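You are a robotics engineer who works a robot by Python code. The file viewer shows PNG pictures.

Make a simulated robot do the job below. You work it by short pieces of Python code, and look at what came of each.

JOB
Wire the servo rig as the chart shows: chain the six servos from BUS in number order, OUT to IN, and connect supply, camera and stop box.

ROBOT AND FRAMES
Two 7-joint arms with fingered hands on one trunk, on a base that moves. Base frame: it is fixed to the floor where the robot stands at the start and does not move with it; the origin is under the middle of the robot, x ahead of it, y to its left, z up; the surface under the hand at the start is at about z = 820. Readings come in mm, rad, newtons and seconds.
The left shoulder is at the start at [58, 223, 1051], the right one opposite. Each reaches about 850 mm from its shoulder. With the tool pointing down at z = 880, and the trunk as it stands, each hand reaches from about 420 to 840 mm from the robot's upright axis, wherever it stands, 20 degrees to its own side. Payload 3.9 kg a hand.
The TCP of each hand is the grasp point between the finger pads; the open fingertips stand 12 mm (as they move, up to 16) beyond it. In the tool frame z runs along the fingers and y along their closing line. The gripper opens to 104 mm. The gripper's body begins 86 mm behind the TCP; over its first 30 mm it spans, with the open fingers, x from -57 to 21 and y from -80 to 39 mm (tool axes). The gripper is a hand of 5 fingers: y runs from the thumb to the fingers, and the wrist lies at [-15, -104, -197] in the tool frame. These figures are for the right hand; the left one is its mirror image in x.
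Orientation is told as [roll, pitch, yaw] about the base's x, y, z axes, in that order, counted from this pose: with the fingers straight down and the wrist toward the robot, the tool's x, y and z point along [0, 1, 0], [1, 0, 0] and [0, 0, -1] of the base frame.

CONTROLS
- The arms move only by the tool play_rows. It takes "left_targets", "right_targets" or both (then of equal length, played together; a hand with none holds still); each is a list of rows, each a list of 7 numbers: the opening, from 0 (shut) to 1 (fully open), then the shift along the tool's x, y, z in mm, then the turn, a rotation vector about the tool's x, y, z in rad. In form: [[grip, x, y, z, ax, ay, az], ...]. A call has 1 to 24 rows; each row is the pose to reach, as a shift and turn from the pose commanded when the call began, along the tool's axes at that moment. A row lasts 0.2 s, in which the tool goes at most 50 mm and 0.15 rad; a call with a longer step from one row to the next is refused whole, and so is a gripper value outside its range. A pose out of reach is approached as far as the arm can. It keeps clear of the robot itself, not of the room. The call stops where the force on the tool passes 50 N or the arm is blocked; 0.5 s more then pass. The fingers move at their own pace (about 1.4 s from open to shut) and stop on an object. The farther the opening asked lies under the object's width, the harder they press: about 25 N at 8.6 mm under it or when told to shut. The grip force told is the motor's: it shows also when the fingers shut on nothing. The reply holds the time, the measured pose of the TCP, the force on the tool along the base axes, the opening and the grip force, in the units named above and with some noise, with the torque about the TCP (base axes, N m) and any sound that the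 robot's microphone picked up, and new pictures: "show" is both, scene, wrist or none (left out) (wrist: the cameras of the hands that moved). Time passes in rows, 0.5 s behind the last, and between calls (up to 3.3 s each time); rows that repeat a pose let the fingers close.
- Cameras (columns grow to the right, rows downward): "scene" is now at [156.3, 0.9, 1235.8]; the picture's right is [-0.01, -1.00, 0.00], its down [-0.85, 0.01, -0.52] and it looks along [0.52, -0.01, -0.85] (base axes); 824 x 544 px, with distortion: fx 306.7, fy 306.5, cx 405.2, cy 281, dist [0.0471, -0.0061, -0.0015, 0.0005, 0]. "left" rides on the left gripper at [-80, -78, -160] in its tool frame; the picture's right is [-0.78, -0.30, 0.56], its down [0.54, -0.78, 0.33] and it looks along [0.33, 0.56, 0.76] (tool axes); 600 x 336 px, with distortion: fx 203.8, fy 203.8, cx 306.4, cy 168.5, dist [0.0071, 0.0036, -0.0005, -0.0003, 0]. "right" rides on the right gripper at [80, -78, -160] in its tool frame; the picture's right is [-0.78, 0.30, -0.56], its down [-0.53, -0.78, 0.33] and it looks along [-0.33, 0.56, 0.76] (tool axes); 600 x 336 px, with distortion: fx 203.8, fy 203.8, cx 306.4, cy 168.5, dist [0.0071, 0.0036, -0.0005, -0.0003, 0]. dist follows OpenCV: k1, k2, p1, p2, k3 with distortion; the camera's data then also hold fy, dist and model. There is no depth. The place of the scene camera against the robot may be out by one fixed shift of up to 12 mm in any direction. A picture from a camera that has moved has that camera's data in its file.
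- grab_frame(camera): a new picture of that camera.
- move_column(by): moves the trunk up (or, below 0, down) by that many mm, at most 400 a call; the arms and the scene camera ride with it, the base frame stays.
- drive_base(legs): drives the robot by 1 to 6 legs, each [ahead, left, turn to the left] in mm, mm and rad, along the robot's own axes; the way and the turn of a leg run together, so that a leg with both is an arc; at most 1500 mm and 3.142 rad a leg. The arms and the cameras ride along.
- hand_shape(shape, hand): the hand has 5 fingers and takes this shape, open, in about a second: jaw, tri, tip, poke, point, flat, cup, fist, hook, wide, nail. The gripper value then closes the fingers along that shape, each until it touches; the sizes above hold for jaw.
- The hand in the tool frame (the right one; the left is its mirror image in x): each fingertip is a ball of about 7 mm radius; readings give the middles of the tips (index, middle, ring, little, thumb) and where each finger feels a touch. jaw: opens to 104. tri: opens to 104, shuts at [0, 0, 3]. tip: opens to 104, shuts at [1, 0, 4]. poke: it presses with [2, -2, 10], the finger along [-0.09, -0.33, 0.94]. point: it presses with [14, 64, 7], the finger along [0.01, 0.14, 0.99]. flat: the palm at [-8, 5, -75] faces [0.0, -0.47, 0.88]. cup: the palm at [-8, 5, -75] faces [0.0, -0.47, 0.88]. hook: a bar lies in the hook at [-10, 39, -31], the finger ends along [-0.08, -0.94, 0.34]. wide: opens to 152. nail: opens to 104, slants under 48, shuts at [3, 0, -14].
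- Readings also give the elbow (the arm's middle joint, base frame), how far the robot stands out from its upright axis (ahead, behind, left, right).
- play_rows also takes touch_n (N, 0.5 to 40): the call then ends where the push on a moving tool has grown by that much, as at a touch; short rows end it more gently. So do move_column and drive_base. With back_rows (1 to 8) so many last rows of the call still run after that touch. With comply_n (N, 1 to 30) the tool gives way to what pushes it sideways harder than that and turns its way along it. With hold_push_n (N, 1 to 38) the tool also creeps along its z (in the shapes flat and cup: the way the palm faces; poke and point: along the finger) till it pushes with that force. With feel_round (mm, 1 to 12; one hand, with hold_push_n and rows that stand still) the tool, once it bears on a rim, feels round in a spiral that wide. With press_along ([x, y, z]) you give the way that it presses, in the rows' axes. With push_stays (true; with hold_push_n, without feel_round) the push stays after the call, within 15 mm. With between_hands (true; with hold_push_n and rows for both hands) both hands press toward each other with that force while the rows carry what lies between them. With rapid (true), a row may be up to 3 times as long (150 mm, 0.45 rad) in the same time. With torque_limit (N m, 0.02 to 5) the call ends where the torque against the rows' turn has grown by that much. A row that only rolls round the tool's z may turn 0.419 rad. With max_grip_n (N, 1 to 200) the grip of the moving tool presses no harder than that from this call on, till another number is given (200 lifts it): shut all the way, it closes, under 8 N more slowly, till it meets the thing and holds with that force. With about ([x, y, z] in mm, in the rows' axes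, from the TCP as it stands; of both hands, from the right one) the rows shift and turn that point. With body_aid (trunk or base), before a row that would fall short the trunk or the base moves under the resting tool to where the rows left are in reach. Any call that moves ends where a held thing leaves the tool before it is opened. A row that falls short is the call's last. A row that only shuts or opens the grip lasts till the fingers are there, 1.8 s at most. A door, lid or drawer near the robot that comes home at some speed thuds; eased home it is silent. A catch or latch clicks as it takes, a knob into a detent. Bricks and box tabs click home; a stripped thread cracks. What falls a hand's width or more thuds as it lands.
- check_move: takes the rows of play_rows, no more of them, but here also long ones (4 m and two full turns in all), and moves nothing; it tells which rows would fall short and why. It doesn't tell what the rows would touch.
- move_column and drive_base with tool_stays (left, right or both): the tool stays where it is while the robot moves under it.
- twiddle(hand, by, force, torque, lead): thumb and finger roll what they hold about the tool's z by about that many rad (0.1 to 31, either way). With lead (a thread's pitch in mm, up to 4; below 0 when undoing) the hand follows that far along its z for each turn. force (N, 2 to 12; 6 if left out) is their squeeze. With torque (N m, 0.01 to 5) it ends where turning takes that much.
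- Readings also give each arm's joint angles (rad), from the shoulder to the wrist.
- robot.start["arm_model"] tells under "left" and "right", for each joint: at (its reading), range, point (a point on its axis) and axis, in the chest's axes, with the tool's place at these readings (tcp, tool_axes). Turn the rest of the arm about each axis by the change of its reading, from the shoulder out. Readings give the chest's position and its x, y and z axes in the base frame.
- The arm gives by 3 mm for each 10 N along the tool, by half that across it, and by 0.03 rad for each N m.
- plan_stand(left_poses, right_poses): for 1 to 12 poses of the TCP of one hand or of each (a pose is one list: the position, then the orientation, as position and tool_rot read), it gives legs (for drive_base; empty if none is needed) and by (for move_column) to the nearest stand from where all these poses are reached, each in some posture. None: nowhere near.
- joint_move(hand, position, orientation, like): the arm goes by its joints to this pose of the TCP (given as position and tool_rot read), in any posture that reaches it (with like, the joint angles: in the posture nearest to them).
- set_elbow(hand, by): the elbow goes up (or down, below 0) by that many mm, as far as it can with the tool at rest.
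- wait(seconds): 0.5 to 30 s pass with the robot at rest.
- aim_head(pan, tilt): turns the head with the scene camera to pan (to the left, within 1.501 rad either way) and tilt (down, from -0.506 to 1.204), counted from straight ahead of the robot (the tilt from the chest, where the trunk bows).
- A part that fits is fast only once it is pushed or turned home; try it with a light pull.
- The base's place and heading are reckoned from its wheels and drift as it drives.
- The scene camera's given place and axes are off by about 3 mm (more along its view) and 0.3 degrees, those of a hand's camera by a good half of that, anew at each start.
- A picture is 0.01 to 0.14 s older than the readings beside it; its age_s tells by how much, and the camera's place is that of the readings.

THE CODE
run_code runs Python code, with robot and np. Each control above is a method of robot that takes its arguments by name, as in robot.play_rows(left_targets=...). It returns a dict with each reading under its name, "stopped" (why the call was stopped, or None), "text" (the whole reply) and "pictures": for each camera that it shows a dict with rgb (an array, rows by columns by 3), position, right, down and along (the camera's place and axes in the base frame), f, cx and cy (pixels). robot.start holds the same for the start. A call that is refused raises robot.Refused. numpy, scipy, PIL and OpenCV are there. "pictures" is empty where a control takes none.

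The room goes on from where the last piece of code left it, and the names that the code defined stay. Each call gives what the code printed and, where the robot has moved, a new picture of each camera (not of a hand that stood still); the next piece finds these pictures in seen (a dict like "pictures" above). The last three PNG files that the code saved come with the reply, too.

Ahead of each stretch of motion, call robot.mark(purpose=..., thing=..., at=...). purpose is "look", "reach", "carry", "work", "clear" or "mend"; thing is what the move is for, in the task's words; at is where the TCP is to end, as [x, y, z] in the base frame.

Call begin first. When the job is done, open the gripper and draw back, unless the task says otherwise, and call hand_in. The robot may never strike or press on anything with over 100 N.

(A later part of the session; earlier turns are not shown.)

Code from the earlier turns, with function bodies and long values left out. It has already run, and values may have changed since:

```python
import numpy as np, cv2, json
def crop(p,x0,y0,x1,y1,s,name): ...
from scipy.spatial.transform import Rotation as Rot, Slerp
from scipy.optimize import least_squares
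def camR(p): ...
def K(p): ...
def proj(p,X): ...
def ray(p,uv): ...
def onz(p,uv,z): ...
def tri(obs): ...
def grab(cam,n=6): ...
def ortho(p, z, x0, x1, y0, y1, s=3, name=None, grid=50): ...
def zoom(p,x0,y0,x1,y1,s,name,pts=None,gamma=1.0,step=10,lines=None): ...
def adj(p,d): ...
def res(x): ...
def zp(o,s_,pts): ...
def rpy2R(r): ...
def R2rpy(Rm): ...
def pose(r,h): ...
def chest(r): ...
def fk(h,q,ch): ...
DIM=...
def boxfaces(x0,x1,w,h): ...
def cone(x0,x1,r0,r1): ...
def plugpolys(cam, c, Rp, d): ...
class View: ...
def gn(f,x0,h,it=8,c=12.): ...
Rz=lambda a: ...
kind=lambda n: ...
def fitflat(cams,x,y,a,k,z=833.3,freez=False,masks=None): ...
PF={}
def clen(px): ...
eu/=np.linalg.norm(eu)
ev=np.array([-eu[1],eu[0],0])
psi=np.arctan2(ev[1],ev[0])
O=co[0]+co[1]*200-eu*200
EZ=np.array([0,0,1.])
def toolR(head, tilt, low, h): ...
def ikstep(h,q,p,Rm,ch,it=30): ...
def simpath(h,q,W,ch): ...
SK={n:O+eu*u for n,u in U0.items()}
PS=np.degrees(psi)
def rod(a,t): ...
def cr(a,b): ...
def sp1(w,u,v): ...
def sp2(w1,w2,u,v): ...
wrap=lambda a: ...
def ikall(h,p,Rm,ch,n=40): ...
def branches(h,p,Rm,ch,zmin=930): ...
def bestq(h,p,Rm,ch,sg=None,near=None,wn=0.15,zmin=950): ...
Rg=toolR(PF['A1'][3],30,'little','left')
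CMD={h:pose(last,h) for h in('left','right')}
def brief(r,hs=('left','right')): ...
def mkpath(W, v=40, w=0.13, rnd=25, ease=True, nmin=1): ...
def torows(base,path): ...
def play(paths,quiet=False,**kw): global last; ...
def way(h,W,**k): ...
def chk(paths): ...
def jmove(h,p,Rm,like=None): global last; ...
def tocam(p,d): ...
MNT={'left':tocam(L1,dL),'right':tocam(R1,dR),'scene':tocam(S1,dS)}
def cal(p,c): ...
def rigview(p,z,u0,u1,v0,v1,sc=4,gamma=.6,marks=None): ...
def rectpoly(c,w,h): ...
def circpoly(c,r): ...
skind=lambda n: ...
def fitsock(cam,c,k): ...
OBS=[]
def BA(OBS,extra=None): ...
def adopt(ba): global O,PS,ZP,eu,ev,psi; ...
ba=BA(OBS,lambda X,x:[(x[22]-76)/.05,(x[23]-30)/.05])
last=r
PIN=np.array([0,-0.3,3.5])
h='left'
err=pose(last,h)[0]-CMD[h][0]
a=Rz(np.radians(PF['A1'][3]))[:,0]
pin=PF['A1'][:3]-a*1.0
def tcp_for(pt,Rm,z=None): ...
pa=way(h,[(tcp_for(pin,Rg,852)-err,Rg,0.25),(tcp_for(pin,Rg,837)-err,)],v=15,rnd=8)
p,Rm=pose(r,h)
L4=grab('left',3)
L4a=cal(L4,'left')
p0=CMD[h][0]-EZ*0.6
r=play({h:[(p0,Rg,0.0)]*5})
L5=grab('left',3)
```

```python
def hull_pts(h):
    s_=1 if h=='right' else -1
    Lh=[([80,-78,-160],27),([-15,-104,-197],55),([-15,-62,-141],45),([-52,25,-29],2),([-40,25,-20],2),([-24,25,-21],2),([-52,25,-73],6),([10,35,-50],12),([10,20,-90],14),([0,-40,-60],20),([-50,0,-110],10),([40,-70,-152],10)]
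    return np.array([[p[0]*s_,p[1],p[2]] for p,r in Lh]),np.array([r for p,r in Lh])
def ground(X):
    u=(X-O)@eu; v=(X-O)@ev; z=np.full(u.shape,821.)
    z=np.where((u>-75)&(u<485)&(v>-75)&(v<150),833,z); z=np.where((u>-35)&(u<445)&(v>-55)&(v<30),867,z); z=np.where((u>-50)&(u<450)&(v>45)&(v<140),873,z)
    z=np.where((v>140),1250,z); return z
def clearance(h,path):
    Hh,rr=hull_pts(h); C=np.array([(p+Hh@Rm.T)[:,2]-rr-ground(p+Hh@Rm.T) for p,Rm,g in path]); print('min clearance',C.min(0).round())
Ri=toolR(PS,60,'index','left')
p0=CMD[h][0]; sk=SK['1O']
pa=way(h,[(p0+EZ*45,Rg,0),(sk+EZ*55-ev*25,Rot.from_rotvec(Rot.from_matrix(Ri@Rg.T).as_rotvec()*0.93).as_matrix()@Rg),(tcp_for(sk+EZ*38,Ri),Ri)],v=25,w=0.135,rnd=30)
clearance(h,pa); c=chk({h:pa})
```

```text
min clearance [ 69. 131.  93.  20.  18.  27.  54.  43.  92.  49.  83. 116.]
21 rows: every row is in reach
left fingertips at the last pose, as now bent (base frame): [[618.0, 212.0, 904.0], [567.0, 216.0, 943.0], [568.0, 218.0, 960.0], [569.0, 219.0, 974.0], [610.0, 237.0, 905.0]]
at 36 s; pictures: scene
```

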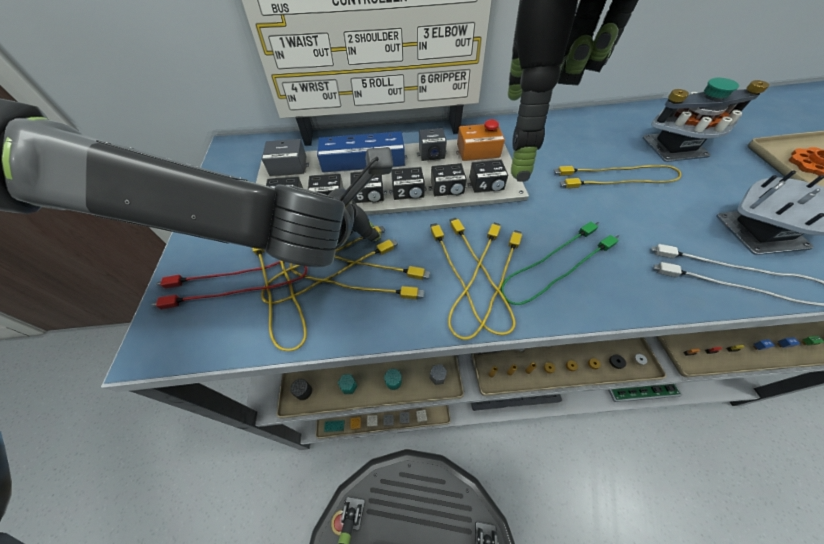

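```python
robot.mark(purpose="carry", thing="yellow lead plug for servo 1 OUT", at=list(map(float,SK['1O']+EZ*14)))
r=play({h:pa})
L6=grab('left',4);S6=grab('scene',4);R6=grab('right',4)
def around(cam,X,rad,sc,name,**k):
    u,v=proj(cam,X)[0]; return zoom(cam,int(u-rad*1.2),int(v-rad),int(u+rad*1.2),int(v+rad),sc,name,**k)
p,Rm=pose(r,h)
around(cal(L6,'left'),p,60,8,'a.png',gamma=.8);around(cal(S6,'scene'),p,60,8,'b.png',gamma=.8);around(cal(R6,'right'),p,60,8,'c.png',gamma=.8);
```

```text
t 40.7 stopped None
  left [611.  225.2 905.6] dcmd [-0.37  1.64 -0.4 ] drot [ 0.05  0.02 -0.1 ] F [-0.5, -0.1, -1.5] T [0.0, 0.0, 0.02] w 12.7 gf 10.9 q [ 2.23  1.02 -2.26  2.01  0.36 -0.39  0.24] 
    tips [-0.8, 12.5, 4.4] [-1.0, -12.9, 3.1]
   left_touch [[-0.9, 9.2, 3.3], None, None, None, [-1.5, -8.4, 2.9]]
   left joints allow a turn about the tool's z of [0.349, -4.189]
at 44 s; pictures: scene, left, a.png, b.png, c.png
```

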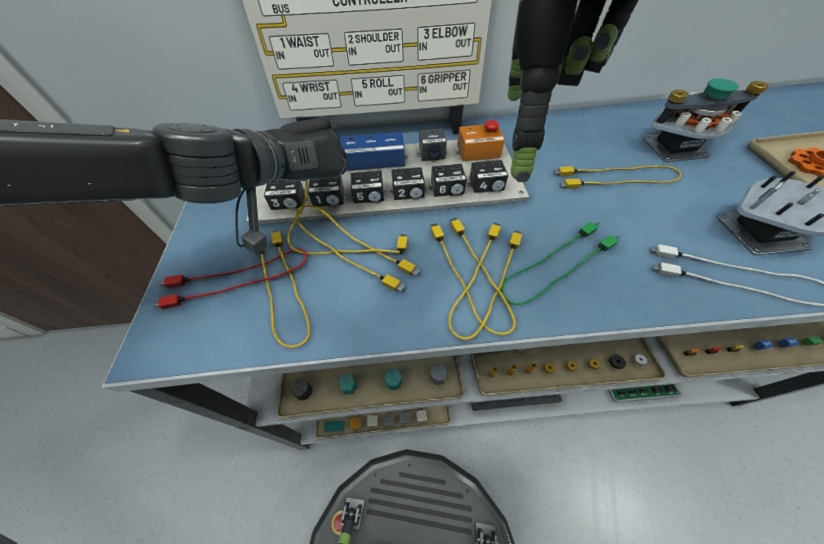

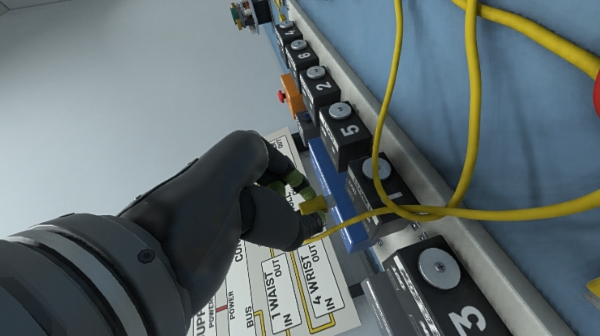

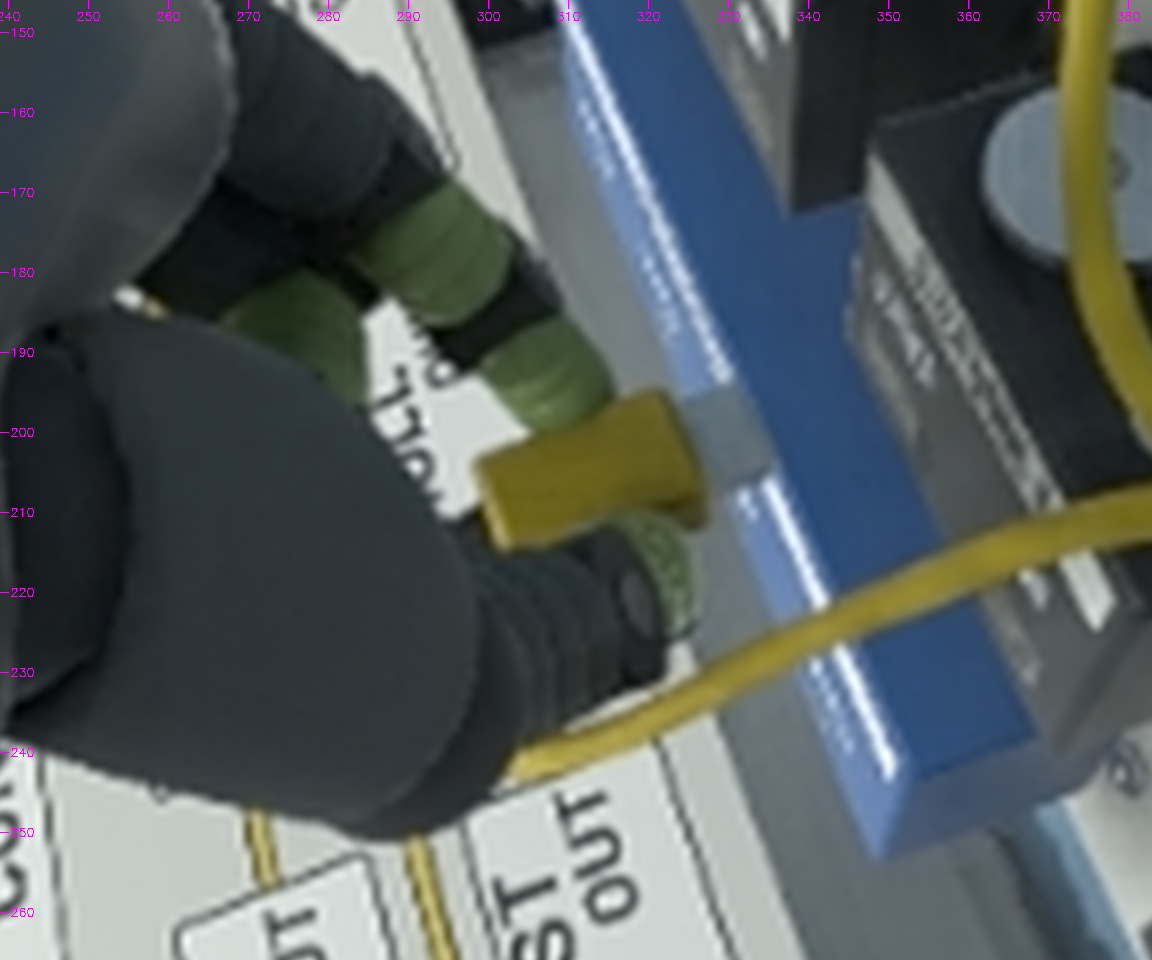

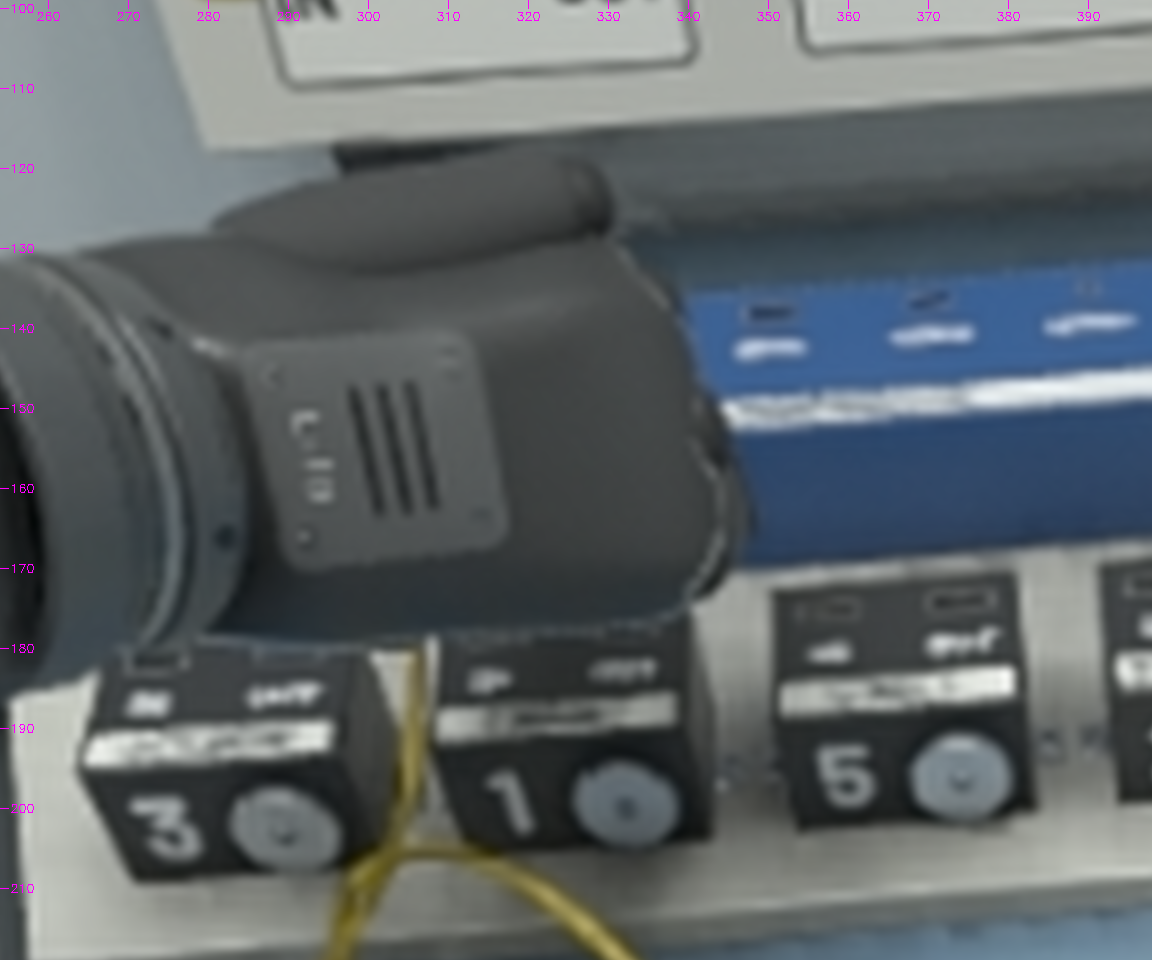

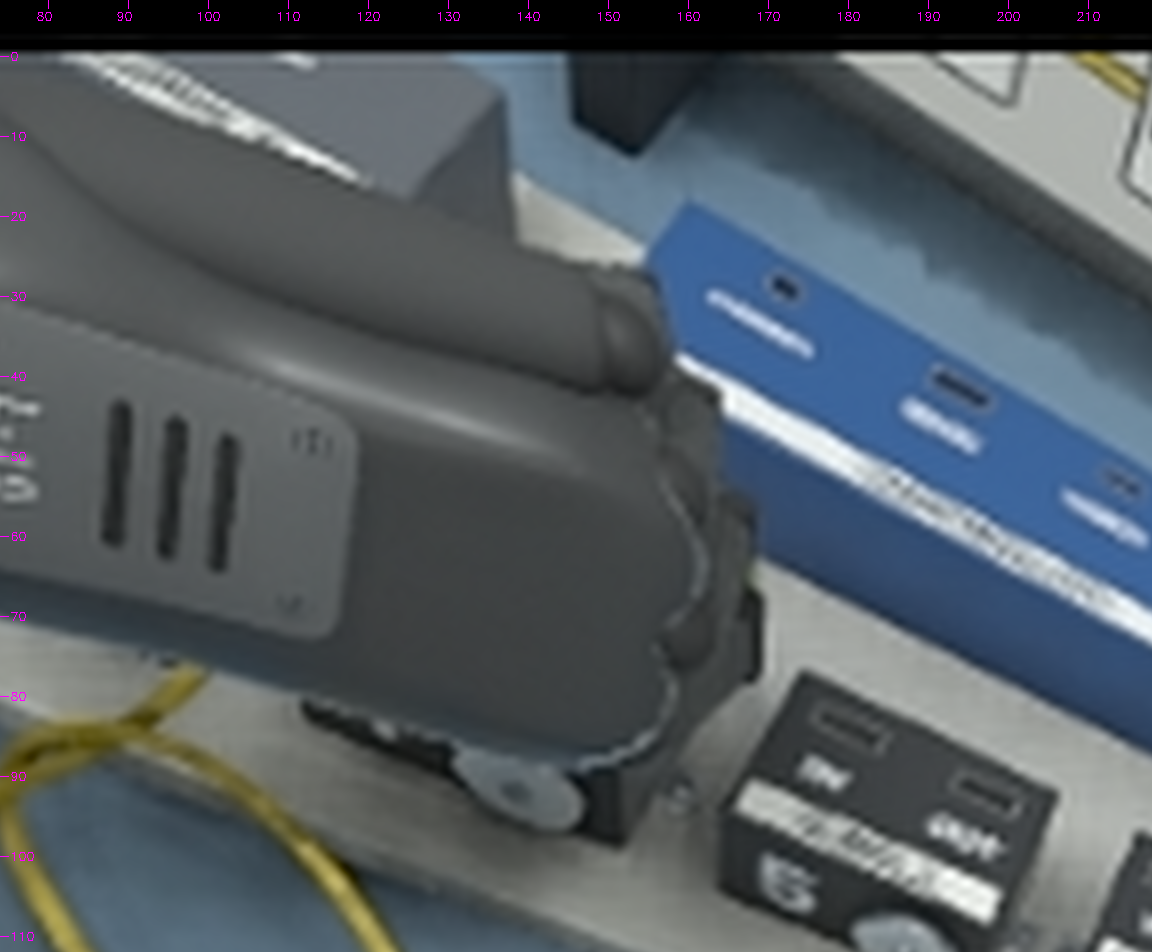

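```python
from scipy.ndimage import map_coordinates
def plugedges(cam,c,Rp,d,round_nose=False):
    e=(cam['position']-c)@Rp; L=d['L']; E={}
    parts=[('b',boxfaces(-L/2,L/2,d['W'],d['H'])),('n',boxfaces(L/2,L/2+d['nl'],d['nw'],d['nh']))]
    for tag,F in parts:
        for q,n in F:
            v=e-q[0]
            if n@v/np.linalg.norm(v)>0.0:
                for i in range(4):
                    a,b=q[i],q[(i+1)%4]; key=(tag,)+tuple(sorted([tuple(np.sign(a-[L/2+1 if tag=='n' else 0,0,0])),tuple(np.sign(b-[L/2+1 if tag=='n' else 0,0,0]))]))
                    E[key]=1
    return list(E)
def corner(tag,sg,d):
    L=d['L']
    return np.array([sg[0]*L/2,sg[1]*d['W']/2,sg[2]*d['H']/2]) if tag=='b' else np.array([L/2+(d['nl'] if sg[0]>0 else 0),sg[1]*d['nw']/2,sg[2]*d['nh']/2])
def hitbox(o,X,lo,hi):
    dd=X-o; t0=(lo-o)/dd; t1=(hi-o)/dd; a=np.minimum(t0,t1).max(); b=np.maximum(t0,t1).min(); return a<b and a<1
def edgesamples(cam,c,Rp,d,mask=None,rng=1.5):
    src=cam.get('f32',cam['rgb']).astype(np.float32); e=(cam['position']-c)@Rp; out=[]; hb=np.array([d['L'],d['W'],d['H']])/2-.15
    for key in plugedges(cam,c,Rp,d):
        tag,s0,s1=key
        if tag=='n' and ((s0[0]<0 and s1[0]<0) or d.get('skipnose')): continue
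        if tag=='n' and (s0[2]*e[2]<0 or s1[2]*e[2]<0) : continue
        a,b=corner(tag,s0,d),corner(tag,s1,d); ua,ub=proj(cam,c+np.array([a,b])@Rp.T); ln=np.linalg.norm(ub-ua)
        if ln<3.5: continue
        tg=(ub-ua)/ln; nr=np.array([-tg[1],tg[0]])
        for t in np.linspace(1.6/ln,1-1.6/ln,max(1,int((ln-3)/1.2))):
            X=a+(b-a)*t
            if hitbox(e,X,-hb,hb): continue
            u=ua+(ub-ua)*t
            if mask is not None and not mask[int(round(u[1])),int(round(u[0]))]: continue
            ss=np.arange(-rng-.6,rng+.61,.1); q=u+ss[:,None]*nr
            pr=np.mean([np.stack([map_coordinates(src[int(u[1])-8:int(u[1])+9,int(u[0])-8:int(u[0])+9,k],[(q+o*tg)[:,1]-int(u[1])+8,(q+o*tg)[:,0]-int(u[0])+8],order=3) for k in range(3)],1) for o in(-.5,.5)],0)
            g=np.linalg.norm(pr[12:]-pr[:-12],axis=1); i=g.argmax()
            if 0<i<len(g)-1 and g[i]>7: out.append((key,t,u+nr*ss[i+6],nr,min(1,g[i]/30)))
    return out
def edgefit(cam,mk,x0,prior,mask=None,name=None,sc=12,rngs=(2,1.5,1,1)):
    x=np.array(x0,float)
    for rng in rngs:
        Sx=edgesamples(cam,*mk(x),mask,rng)
        def f(x):
            c,Rp,d=mk(x); X=np.array([corner(k[0],k[1],d)*(1-t)+corner(k[0],k[2],d)*t for k,t,*_ in Sx]); uv=proj(cam,c+X@Rp.T)
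            return np.r_[np.sum((uv-[q[2] for q in Sx])*[q[3] for q in Sx],1)*[q[4] for q in Sx]/0.3,prior(x)]
        so=least_squares(f,x,loss='soft_l1'); x=so.x
    sd=np.sqrt(np.diag(np.linalg.pinv(so.jac.T@so.jac)))
    if name:
        c,Rp,d=mk(x); Ls=[proj(cam,c+np.array([corner(k[0],k[1],d),corner(k[0],k[2],d)])@Rp.T) for k in plugedges(cam,c,Rp,d)]
        around(cam,c+Rp[:,0]*4,28,sc,name,lines=Ls,pts=[q[2] for q in Sx],gamma=.75)
    return x,sd,np.sqrt(np.mean(so.fun[:len(Sx)]**2))*.3,len(Sx)
mk=lambda x:(np.r_[x[:2],821+x[5]/2],Rz(x[2]),dict(L=x[3],W=x[4],H=x[5],nl=x[6],nw=x[7],nh=4.5,bl=7))
for cam,n,nm in((L4a,'A1','a.png'),(cal(L5,'left'),'A2','b.png'),(L4a,'D1',None),(L4a,'D2',None)):
    x0=np.array([PF[n][0],PF[n][1],np.radians(PF[n][3]),25,15,10,8,12])
    x,sd,e,N=edgefit(cam,mk,x0,lambda x:(x-x0)/[3,3,.1,2,2,2,2,2],name=nm); print(n,x[:2]-x0[:2],np.degrees(x[2]).round(1),x[3:],sd[3:],e,N)
```

```text
A1 [-0.12 -0.23] -50.4 [25.19 15.02 10.07  9.25 11.93] [0.16 0.11 0.36 0.21 0.22] 0.147483535386628 92
A2 [ 1.91 -0.57] -49.4 [26.2  16.07  0.1   8.5  14.52] [0.14 0.11 0.44 0.17 0.3 ] 0.2302761742013548 121
D1 [-0.01  0.06] 24.4 [25.09 15.4   9.94  9.09 11.93] [0.12 0.09 0.16 0.14 0.22] 0.21850530222110373 128
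D2 [-0.03  0.09] 28.5 [25.09 15.57  9.81  9.31 12.13] [0.09 0.09 0.12 0.12 0.17] 0.22072987386826654 141
at 44 s; pictures: a.png, b.png
```

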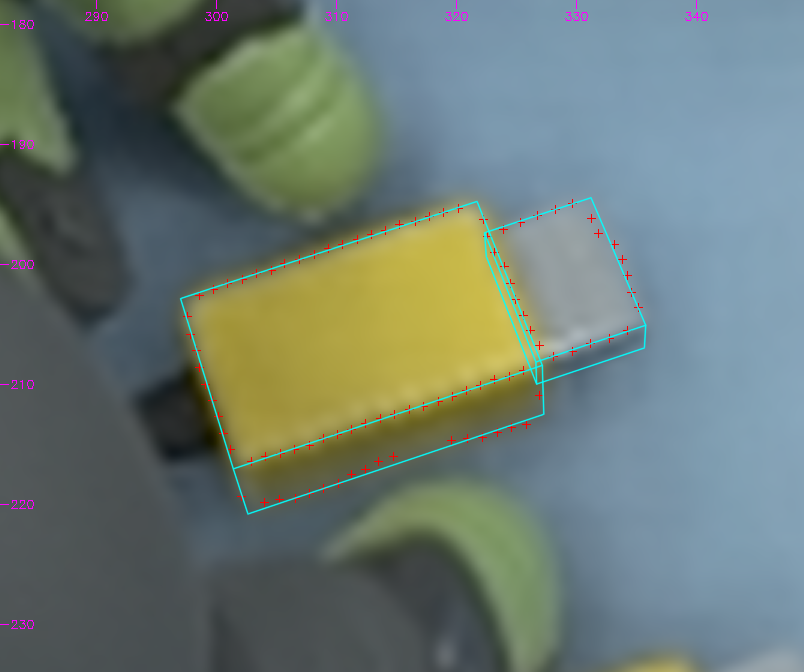

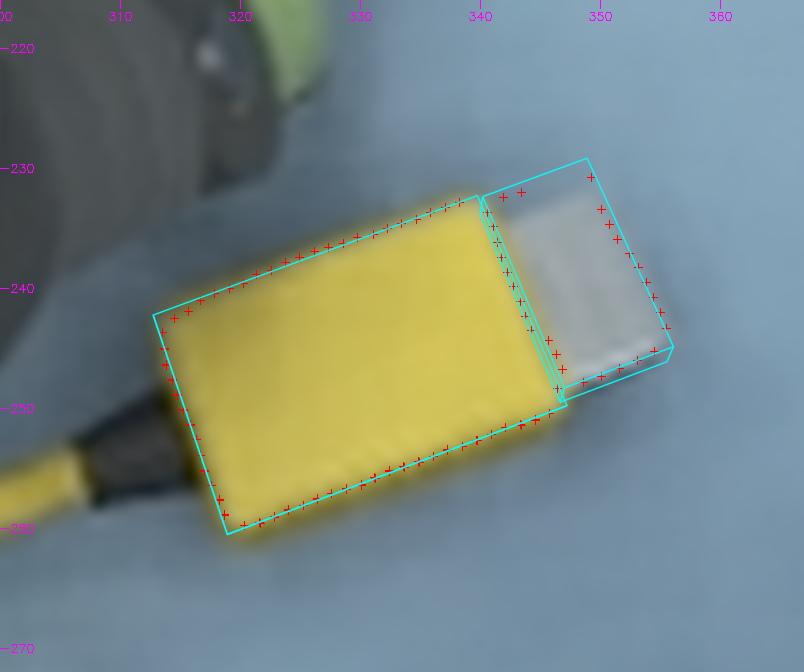

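```python
for k in DIM: DIM[k].update(L=25.1,W=15.2,H=10)
DIM['Y'].update(nl=9.2,nw=12,nh=4.5)
def toolof(raw,h):
    # tool pose from the raw camera data
    Rc=camR(raw); return raw['position']-Rc@CT[h][1].T@CT[h][0], Rc@CT[h][1].T
CT={}
for h_ in('left','right'):
    p_,R_=pose(robot.start,h_); raw=robot.start['pictures'][h_]; CT[h_]=(R_.T@(raw['position']-p_),R_.T@camR(raw))
print(CT)
def thumbmask(h):
    M=np.ones((336,600),np.uint8); q=np.array([(292,200),(298.5,212),(303,217),(309,214.5),(313,210),(319,208),(325,211.5),(328,218),(326,240),(270,250),(270,190)],float)
    q2=np.array([(303,199.5),(309,202),(314,199),(316,193),(310,185),(300,190)],float)
    for a in(q,q2):
        if h=='right': a=a*[-1,1]+[612.8,0]
        cv2.fillPoly(M,[np.round(a).astype(np.int32)],0)
    return M>0
def inhand(raw,h,T0,k='Y',name='a.png',sig=(1.5,1.0,1.5,6,8,8),mask=None):
    pt,Rt=toolof(raw,h); cam=cal(raw,h); c0,Rp0=T0; piv=np.array([0,0,3.5])
    def rel(x):
        Rd=Rp0@Rot.from_rotvec(x[3:]).as_matrix()@Rp0.T; return piv+Rd@(c0-piv)+Rp0@x[:3],Rd@Rp0
    def mk(x):
        c,Rp=rel(x); return pt+Rt@c,Rt@Rp,DIM[k]
    sg=np.r_[sig[:3],np.radians(sig[3:])]
    x,sd,e,N=edgefit(cam,mk,np.zeros(6),lambda x:x/sg,mask=thumbmask(h) if mask is None else mask,name=name)
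    print('in hand: shift',x[:3],'+-',sd[:3],'turn(roll,pitch,yaw)',np.degrees(x[3:]),'+-',np.degrees(sd[3:]),'rms',round(e,2),N)
    return rel(x)
pt,Rt=toolof(L5,'left'); T0=(Rt.T@(PF['A1'][:3]+[-.1,-.2,0]-pt),Rt.T@Rz(np.radians(-50.4))); print(T0)
T1=inhand(L6,'left',T0)
def where(T,pr,sk,k='Y'):
    p,Rm=pr; c=p+Rm@T[0]; Rp=Rm@T[1]; B=np.array([eu,ev,EZ]); tip=c+Rp[:,0]*(DIM[k]['L']/2+DIM[k]['nl'])
    print('tip rel socket (u,v,z)',B@(tip-sk),'axis',B@Rp[:,0],'width dir',B@Rp[:,1]); return tip
where(T0,toolof(L6,'left'),SK['1O']);where(T1,toolof(L6,'left'),SK['1O'])
L6a=cal(L6,'left')
zoom(L6,320,130,400,250,8,'b.png',gamma=.6,lines=[proj(L6a,np.r_[rectpoly(SK[n],14.8,7.2),rectpoly(SK[n],14.8,7.2)[:1]]) for n in('1O','1I','5I','5O','3O')]+[proj(L6a,[SK['1I']-eu*13-ev*30,SK['1O']+eu*13-ev*30])]);
```

```text
{'left': (array([ -80.68,  -76.42, -160.5 ]), array([[-0.78,  0.53,  0.33],
       [-0.3 , -0.78,  0.56],
       [ 0.56,  0.33,  0.76]])), 'right': (array([  81.66,  -78.2 , -161.13]), array([[-0.78, -0.54, -0.33],
       [ 0.3 , -0.78,  0.56],
       [-0.56,  0.33,  0.76]]))}
(array([1.77, 1.27, 5.29]), array([[-0.87, -0.  , -0.5 ],
       [-0.  ,  1.  ,  0.  ],
       [ 0.5 ,  0.  , -0.87]]))
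in hand: shift [ 0.28 -1.8   3.63] +- [0.12 0.48 1.  ] turn(roll,pitch,yaw) [10.27 -2.73  0.97] +- [2.28 2.07 0.81] rms 0.27 49
tip rel socket (u,v,z) [-0.26  3.24 16.86] axis [-0. -0. -1.] width dir [ 1.  0. -0.]
tip rel socket (u,v,z) [-1.37 -1.69 16.53] axis [ 0.01 -0.05 -1.  ] width dir [ 0.98 -0.18  0.02]
at 44 s; pictures: a.png, b.png
```

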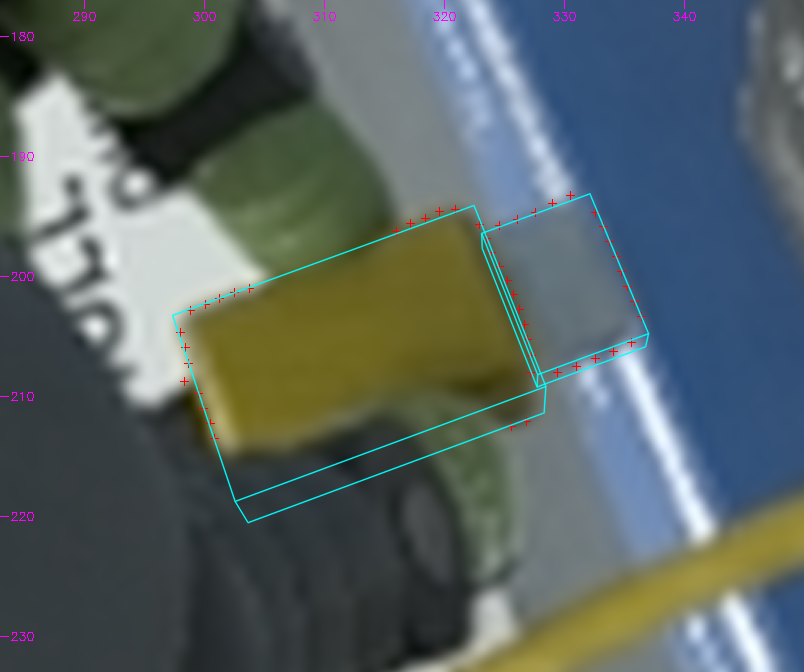

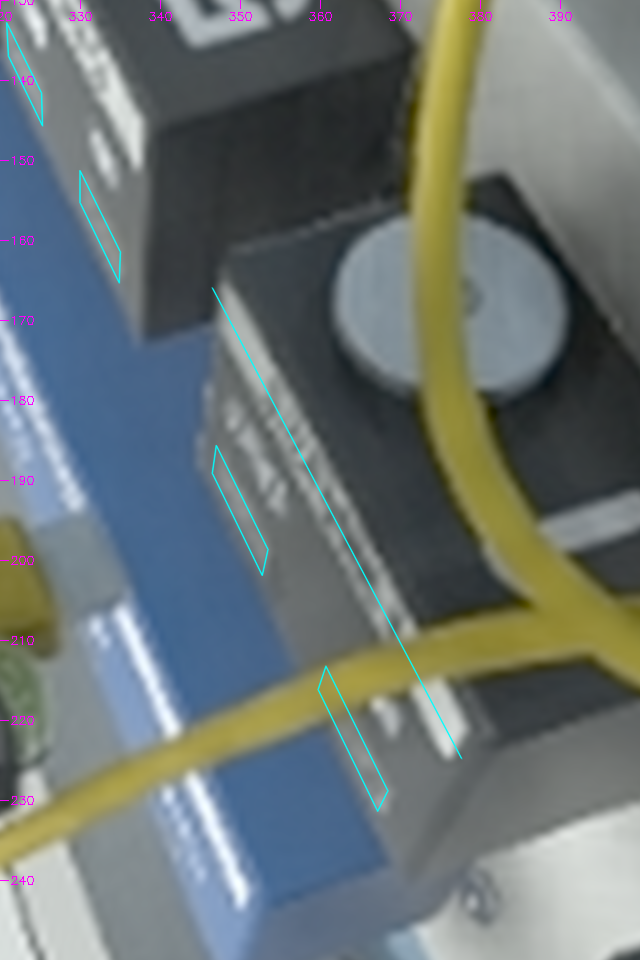

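```python
pt,Rt=toolof(L4,'left')
tips=np.array([[-0.8,20.0,3.7],[-0.3,-20.7,3.0]])
sph=lambda cam,X,r:(lambda uv,dist:uv+203.8*r/dist*np.c_[np.cos(np.linspace(0,6.3,40)),np.sin(np.linspace(0,6.3,40))])(proj(cam,X)[0],(X-cam['position'])@cam['along'])
zoom(L4,285,170,345,245,12,'a.png',lines=[sph(L4a,pt+Rt@tips[0],7),sph(L4a,pt+Rt@tips[1],8.4)],gamma=.8)
pt,Rt=toolof(L6,'left'); tips=np.array([[-0.8,12.5,4.4],[-1.0,-12.9,3.1]])
c,Rp=pt+Rt@T0[0],Rt@T0[1]
zoom(L6,285,170,345,245,12,'b.png',lines=[sph(L6a,pt+Rt@tips[0],7),sph(L6a,pt+Rt@tips[1],8.4)]+[proj(L6a,c+np.array([corner(k[0],k[1],DIM['Y']),corner(k[0],k[2],DIM['Y'])])@Rp.T) for k in plugedges(L6a,c,Rp,DIM['Y'])],gamma=.5)
zoom(L6,285,170,345,245,12,'c.png',gamma=.5);
```

```text
at 44 s; pictures: a.png, b.png, c.png
```

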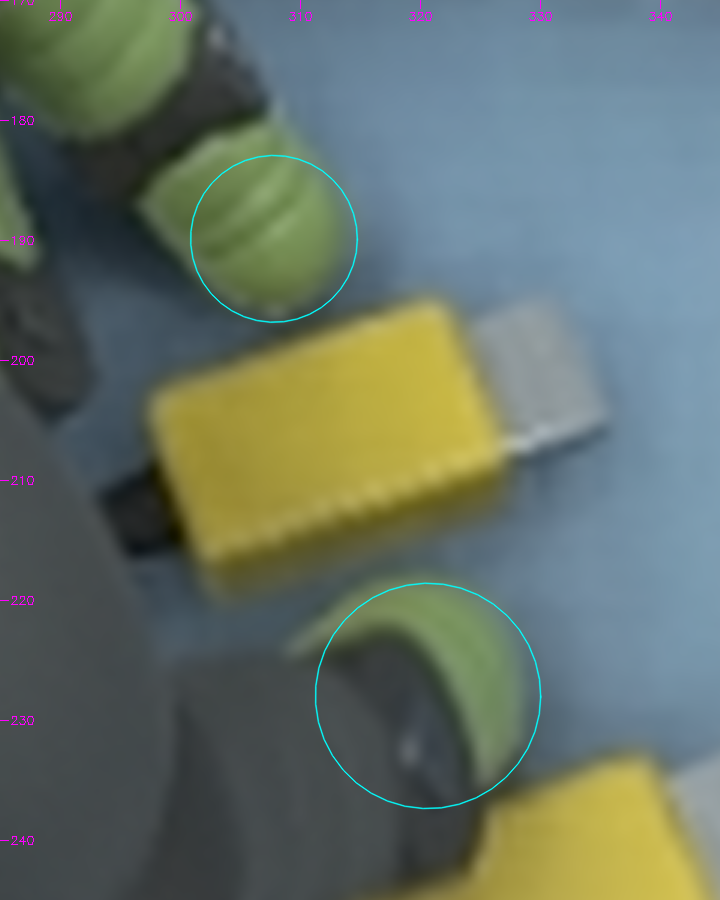

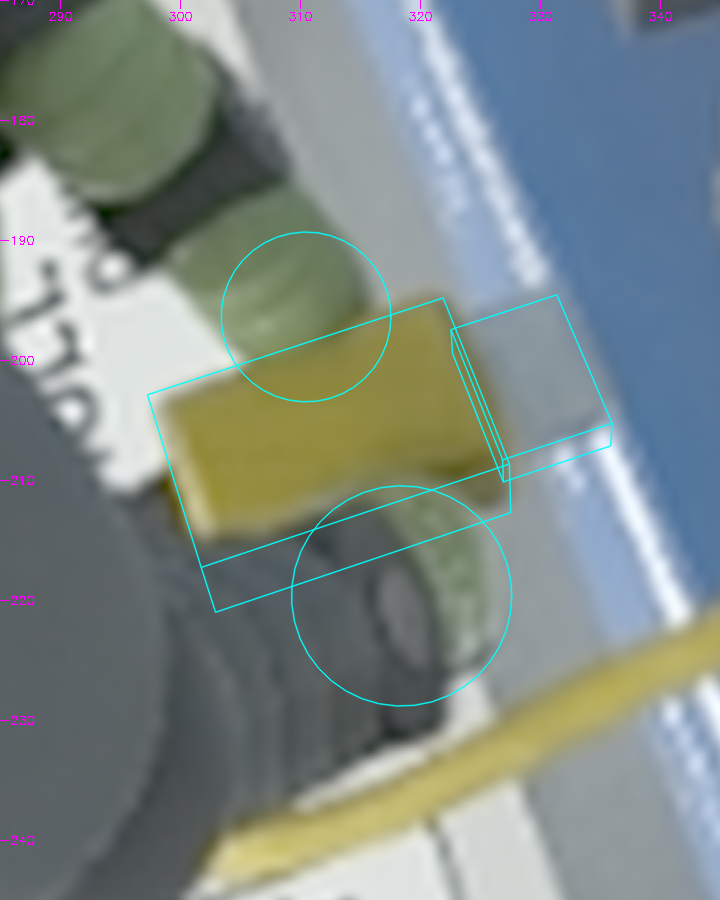

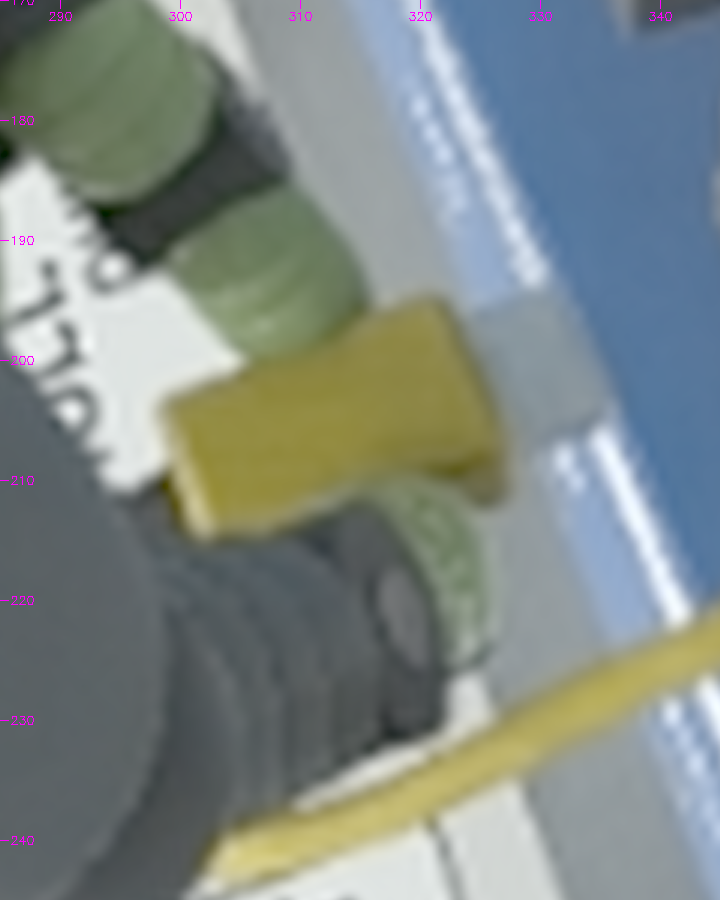

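```python
def tipT(T,k='Y'): return T[0]+T[1][:,0]*(DIM[k]['L']/2+DIM[k]['nl'])
def rel(h,T,sk,k='Y',r=None):
    p,Rm=pose(r or last,h); return np.array([eu,ev,EZ])@(p+Rm@tipT(T,k)-sk)
TA=(T0[0]+T0[1][:,2]*0.7,T0[1]); sk=SK['1O']
pm=toolof(L6,'left')[0]; err=pm-CMD[h][0]; print(err)
tg=lambda z:sk+EZ*z-Ri@tipT(TA)-err
robot.mark(purpose="work", thing="yellow lead plug into servo 1 OUT", at=list(map(float,tg(-9))))
r=play({h:way(h,[(tg(9),Ri),(tg(4),Ri)],v=6,rnd=3)}); print(rel(h,TA,sk))
e=rel(h,TA,sk); p0=CMD[h][0]-eu*e[0]-ev*e[1]
r=play({h:way(h,[(p0-EZ*1.5,),(p0-EZ*12,)],v=1.2,ease=False,rnd=0)},touch_n=2.5); print(rel(h,TA,sk))
L7=grab('left',4); zoom(L7,285,170,365,245,12,'a.png',gamma=.5);
```

```text
[ 0.37  1.94 -0.03]
t 45.2 stopped None
  left [608.8 223.6 894. ] dcmd [-0.15  0.91  0.87] drot [-0.07  0.05  0.07] F [-0.2, 0.1, 0.1] T [-0.02, -0.04, 0.03] w 12.7 gf 11.2 q [ 2.17  1.03 -2.23  2.02  0.31 -0.4   0.26] 
    tips [-0.8, 12.5, 4.4] [-1.0, -12.9, 3.1]
   left_touch [[-1.1, 8.7, 2.9], None, None, None, [-1.3, -6.9, 3.0]]
   left joints allow a turn about the tool's z of [0.349, -4.189]
[ 0.9  -0.78  4.89]
t 47.5 stopped stopped in row 8 (left hand): the force on the tool changed by as much as was asked; the commanded pose now lies on the row's line, as far along as the tool got
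  left [608.4 224.8 888.5] dcmd [0. 0. 0.] drot [0. 0. 0.] F [-0.5, -1.2, 0.4] T [-0.04, -0.01, -0.01] w 12.7 gf 15.0 q [ 2.15  1.04 -2.21  2.01  0.29 -0.4   0.26] 
    tips [-3.1, 13.2, 3.6] [-0.1, -12.1, 3.3]
   left_touch [[-2.4, 9.5, 4.3], None, None, None, [-0.6, -6.5, 2.4]]
   left joints allow a turn about the tool's z of [0.349, -4.189]
   stopped in row 8 (left hand) the force on the tool changed by as much as was asked; the commanded pose now lies on the row's line, as far along as the tool got
[-0.36 -0.88 -0.61]
at 49 s; pictures: scene, left, a.png
```

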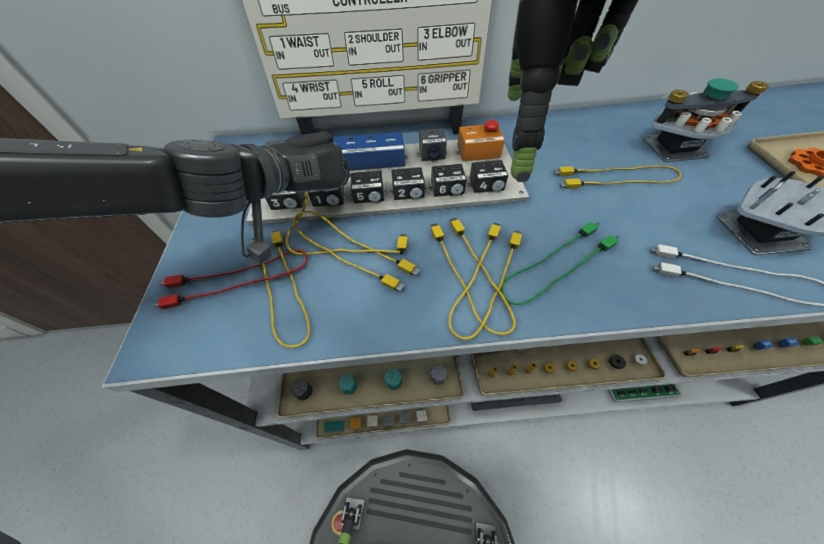

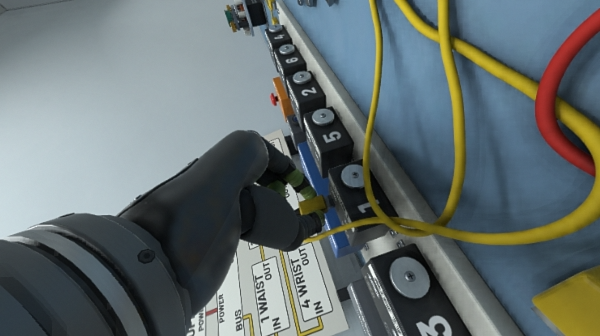

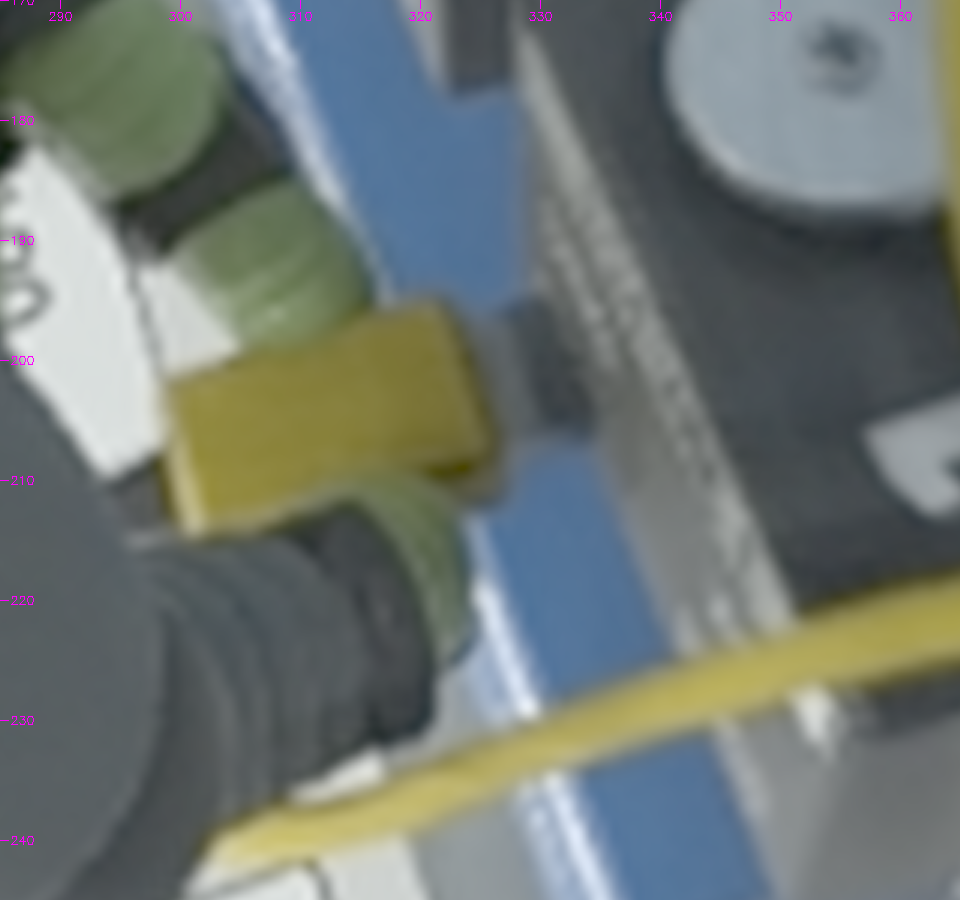

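```python
def down(h): return list(map(float,CMD[h][1].T@-EZ))
r=play({h:[(CMD[h][0],CMD[h][1],0.)]*4},hold_push_n=10,feel_round=3,press_along=down(h)); print(rel(h,TA,sk)); 
L8=grab('left',4); zoom(L8,285,170,365,245,12,'a.png',gamma=.5);
```

```text
t 59.6 stopped stopped in row 4 (left hand): it sank and bears again, or is held from two sides; the commanded pose is now the measured one
  left [606.2 222.  880.4] dcmd [0. 0. 0.] drot [0. 0. 0.] F [1.0, -1.5, 2.4] T [-0.04, -0.02, 0.04] w 9.4 gf 24.9 q [ 1.97  1.07 -2.05  2.05  0.12 -0.5   0.36] 
    tips [-2.1, 14.1, 4.3] [7.8, -8.8, 1.0]
   left_mean force [-0.81, -0.65, 5.77]
   left_touch [[-0.4, 10.2, 4.4], None, None, None, [5.7, -4.0, 1.7]]
   right_mean force [0.04, 0.11, 0.01]
   left joints allow a turn about the tool's z of [0.524, -4.363]
   the left tool went since the first touch [-2.4, -3.4, -5.1]
   stopped in row 4 (left hand) it sank and bears again, or is held from two sides; the commanded pose is now the measured one
[ 2.78 -2.67 -8.41]
at 61 s; pictures: scene, left, a.png
```

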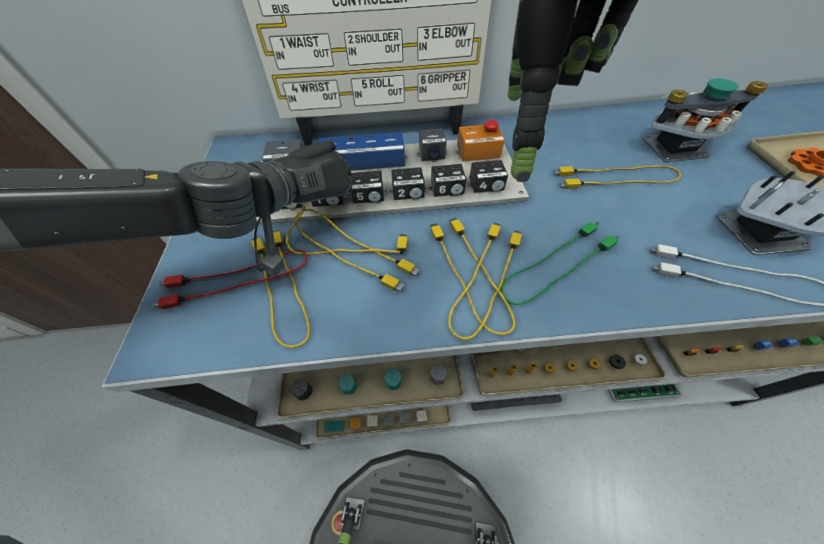

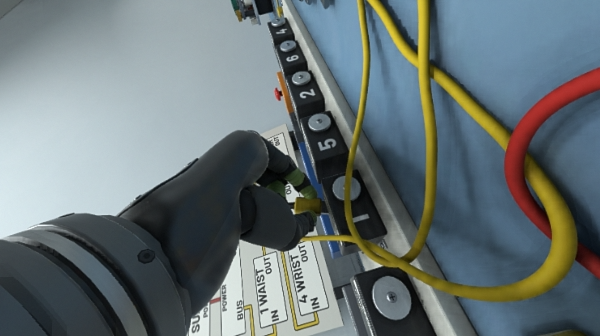

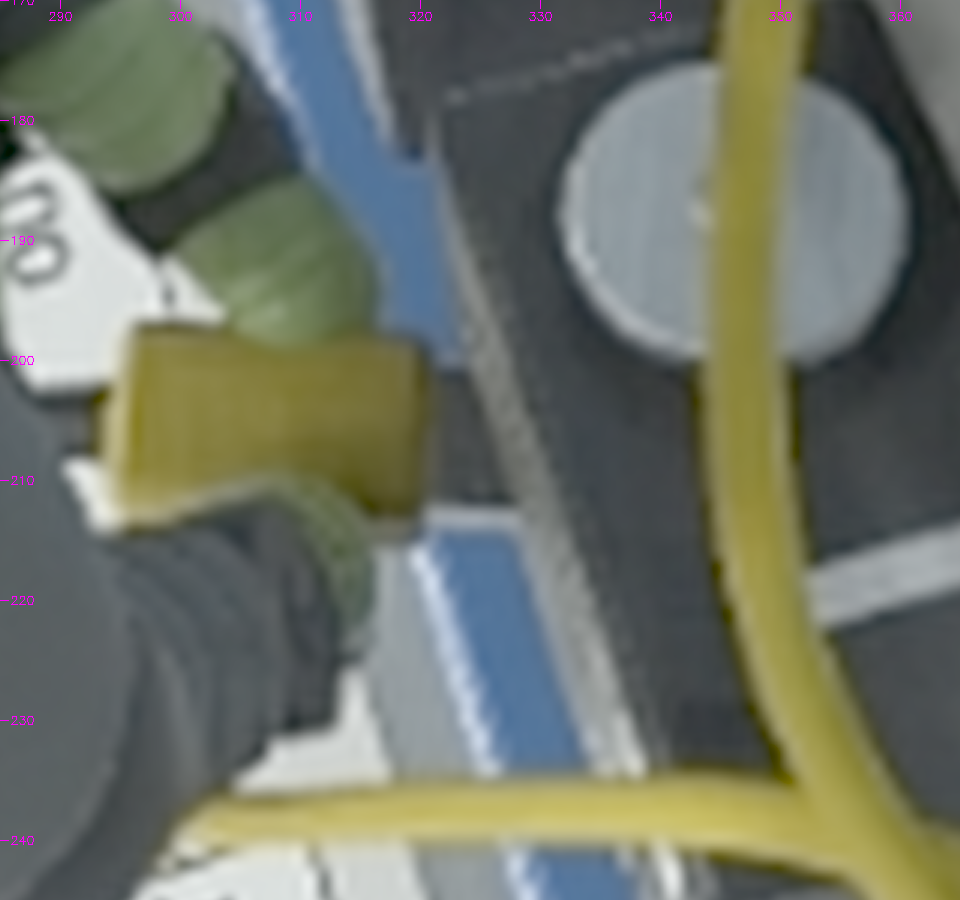

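```python
robot.mark(purpose="mend", thing="yellow lead plug into servo 1 OUT", at=list(map(float,tg(5))))
r=play({h:way(h,[(CMD[h][0]+EZ*8,Ri),(tg(6),Ri)],v=5,rnd=2)}); print(rel(h,TA,sk))
L9=grab('left',6); zoom(L9,285,170,365,245,12,'a.png',gamma=.5);
```

```text
t 62.4 stopped None
  left [608.4 221.9 893.4] dcmd [-0.55 -0.79 -1.73] drot [0.05 0.02 0.01] F [-0.3, 0.2, 0.0] T [-0.02, 0.01, -0.02] w 9.4 gf 11.2 q [ 2.14  1.04 -2.18  2.02  0.34 -0.42  0.22] 
    tips [-1.1, 13.1, 4.1] [3.2, -11.7, 3.4]
   left_touch [[-0.6, 9.2, 4.0], None, None, None, [1.6, -6.7, 2.7]]
   left joints allow a turn about the tool's z of [0.349, -4.189]
[ 2.41 -1.55  4.29]
at 64 s; pictures: scene, left, a.png
```

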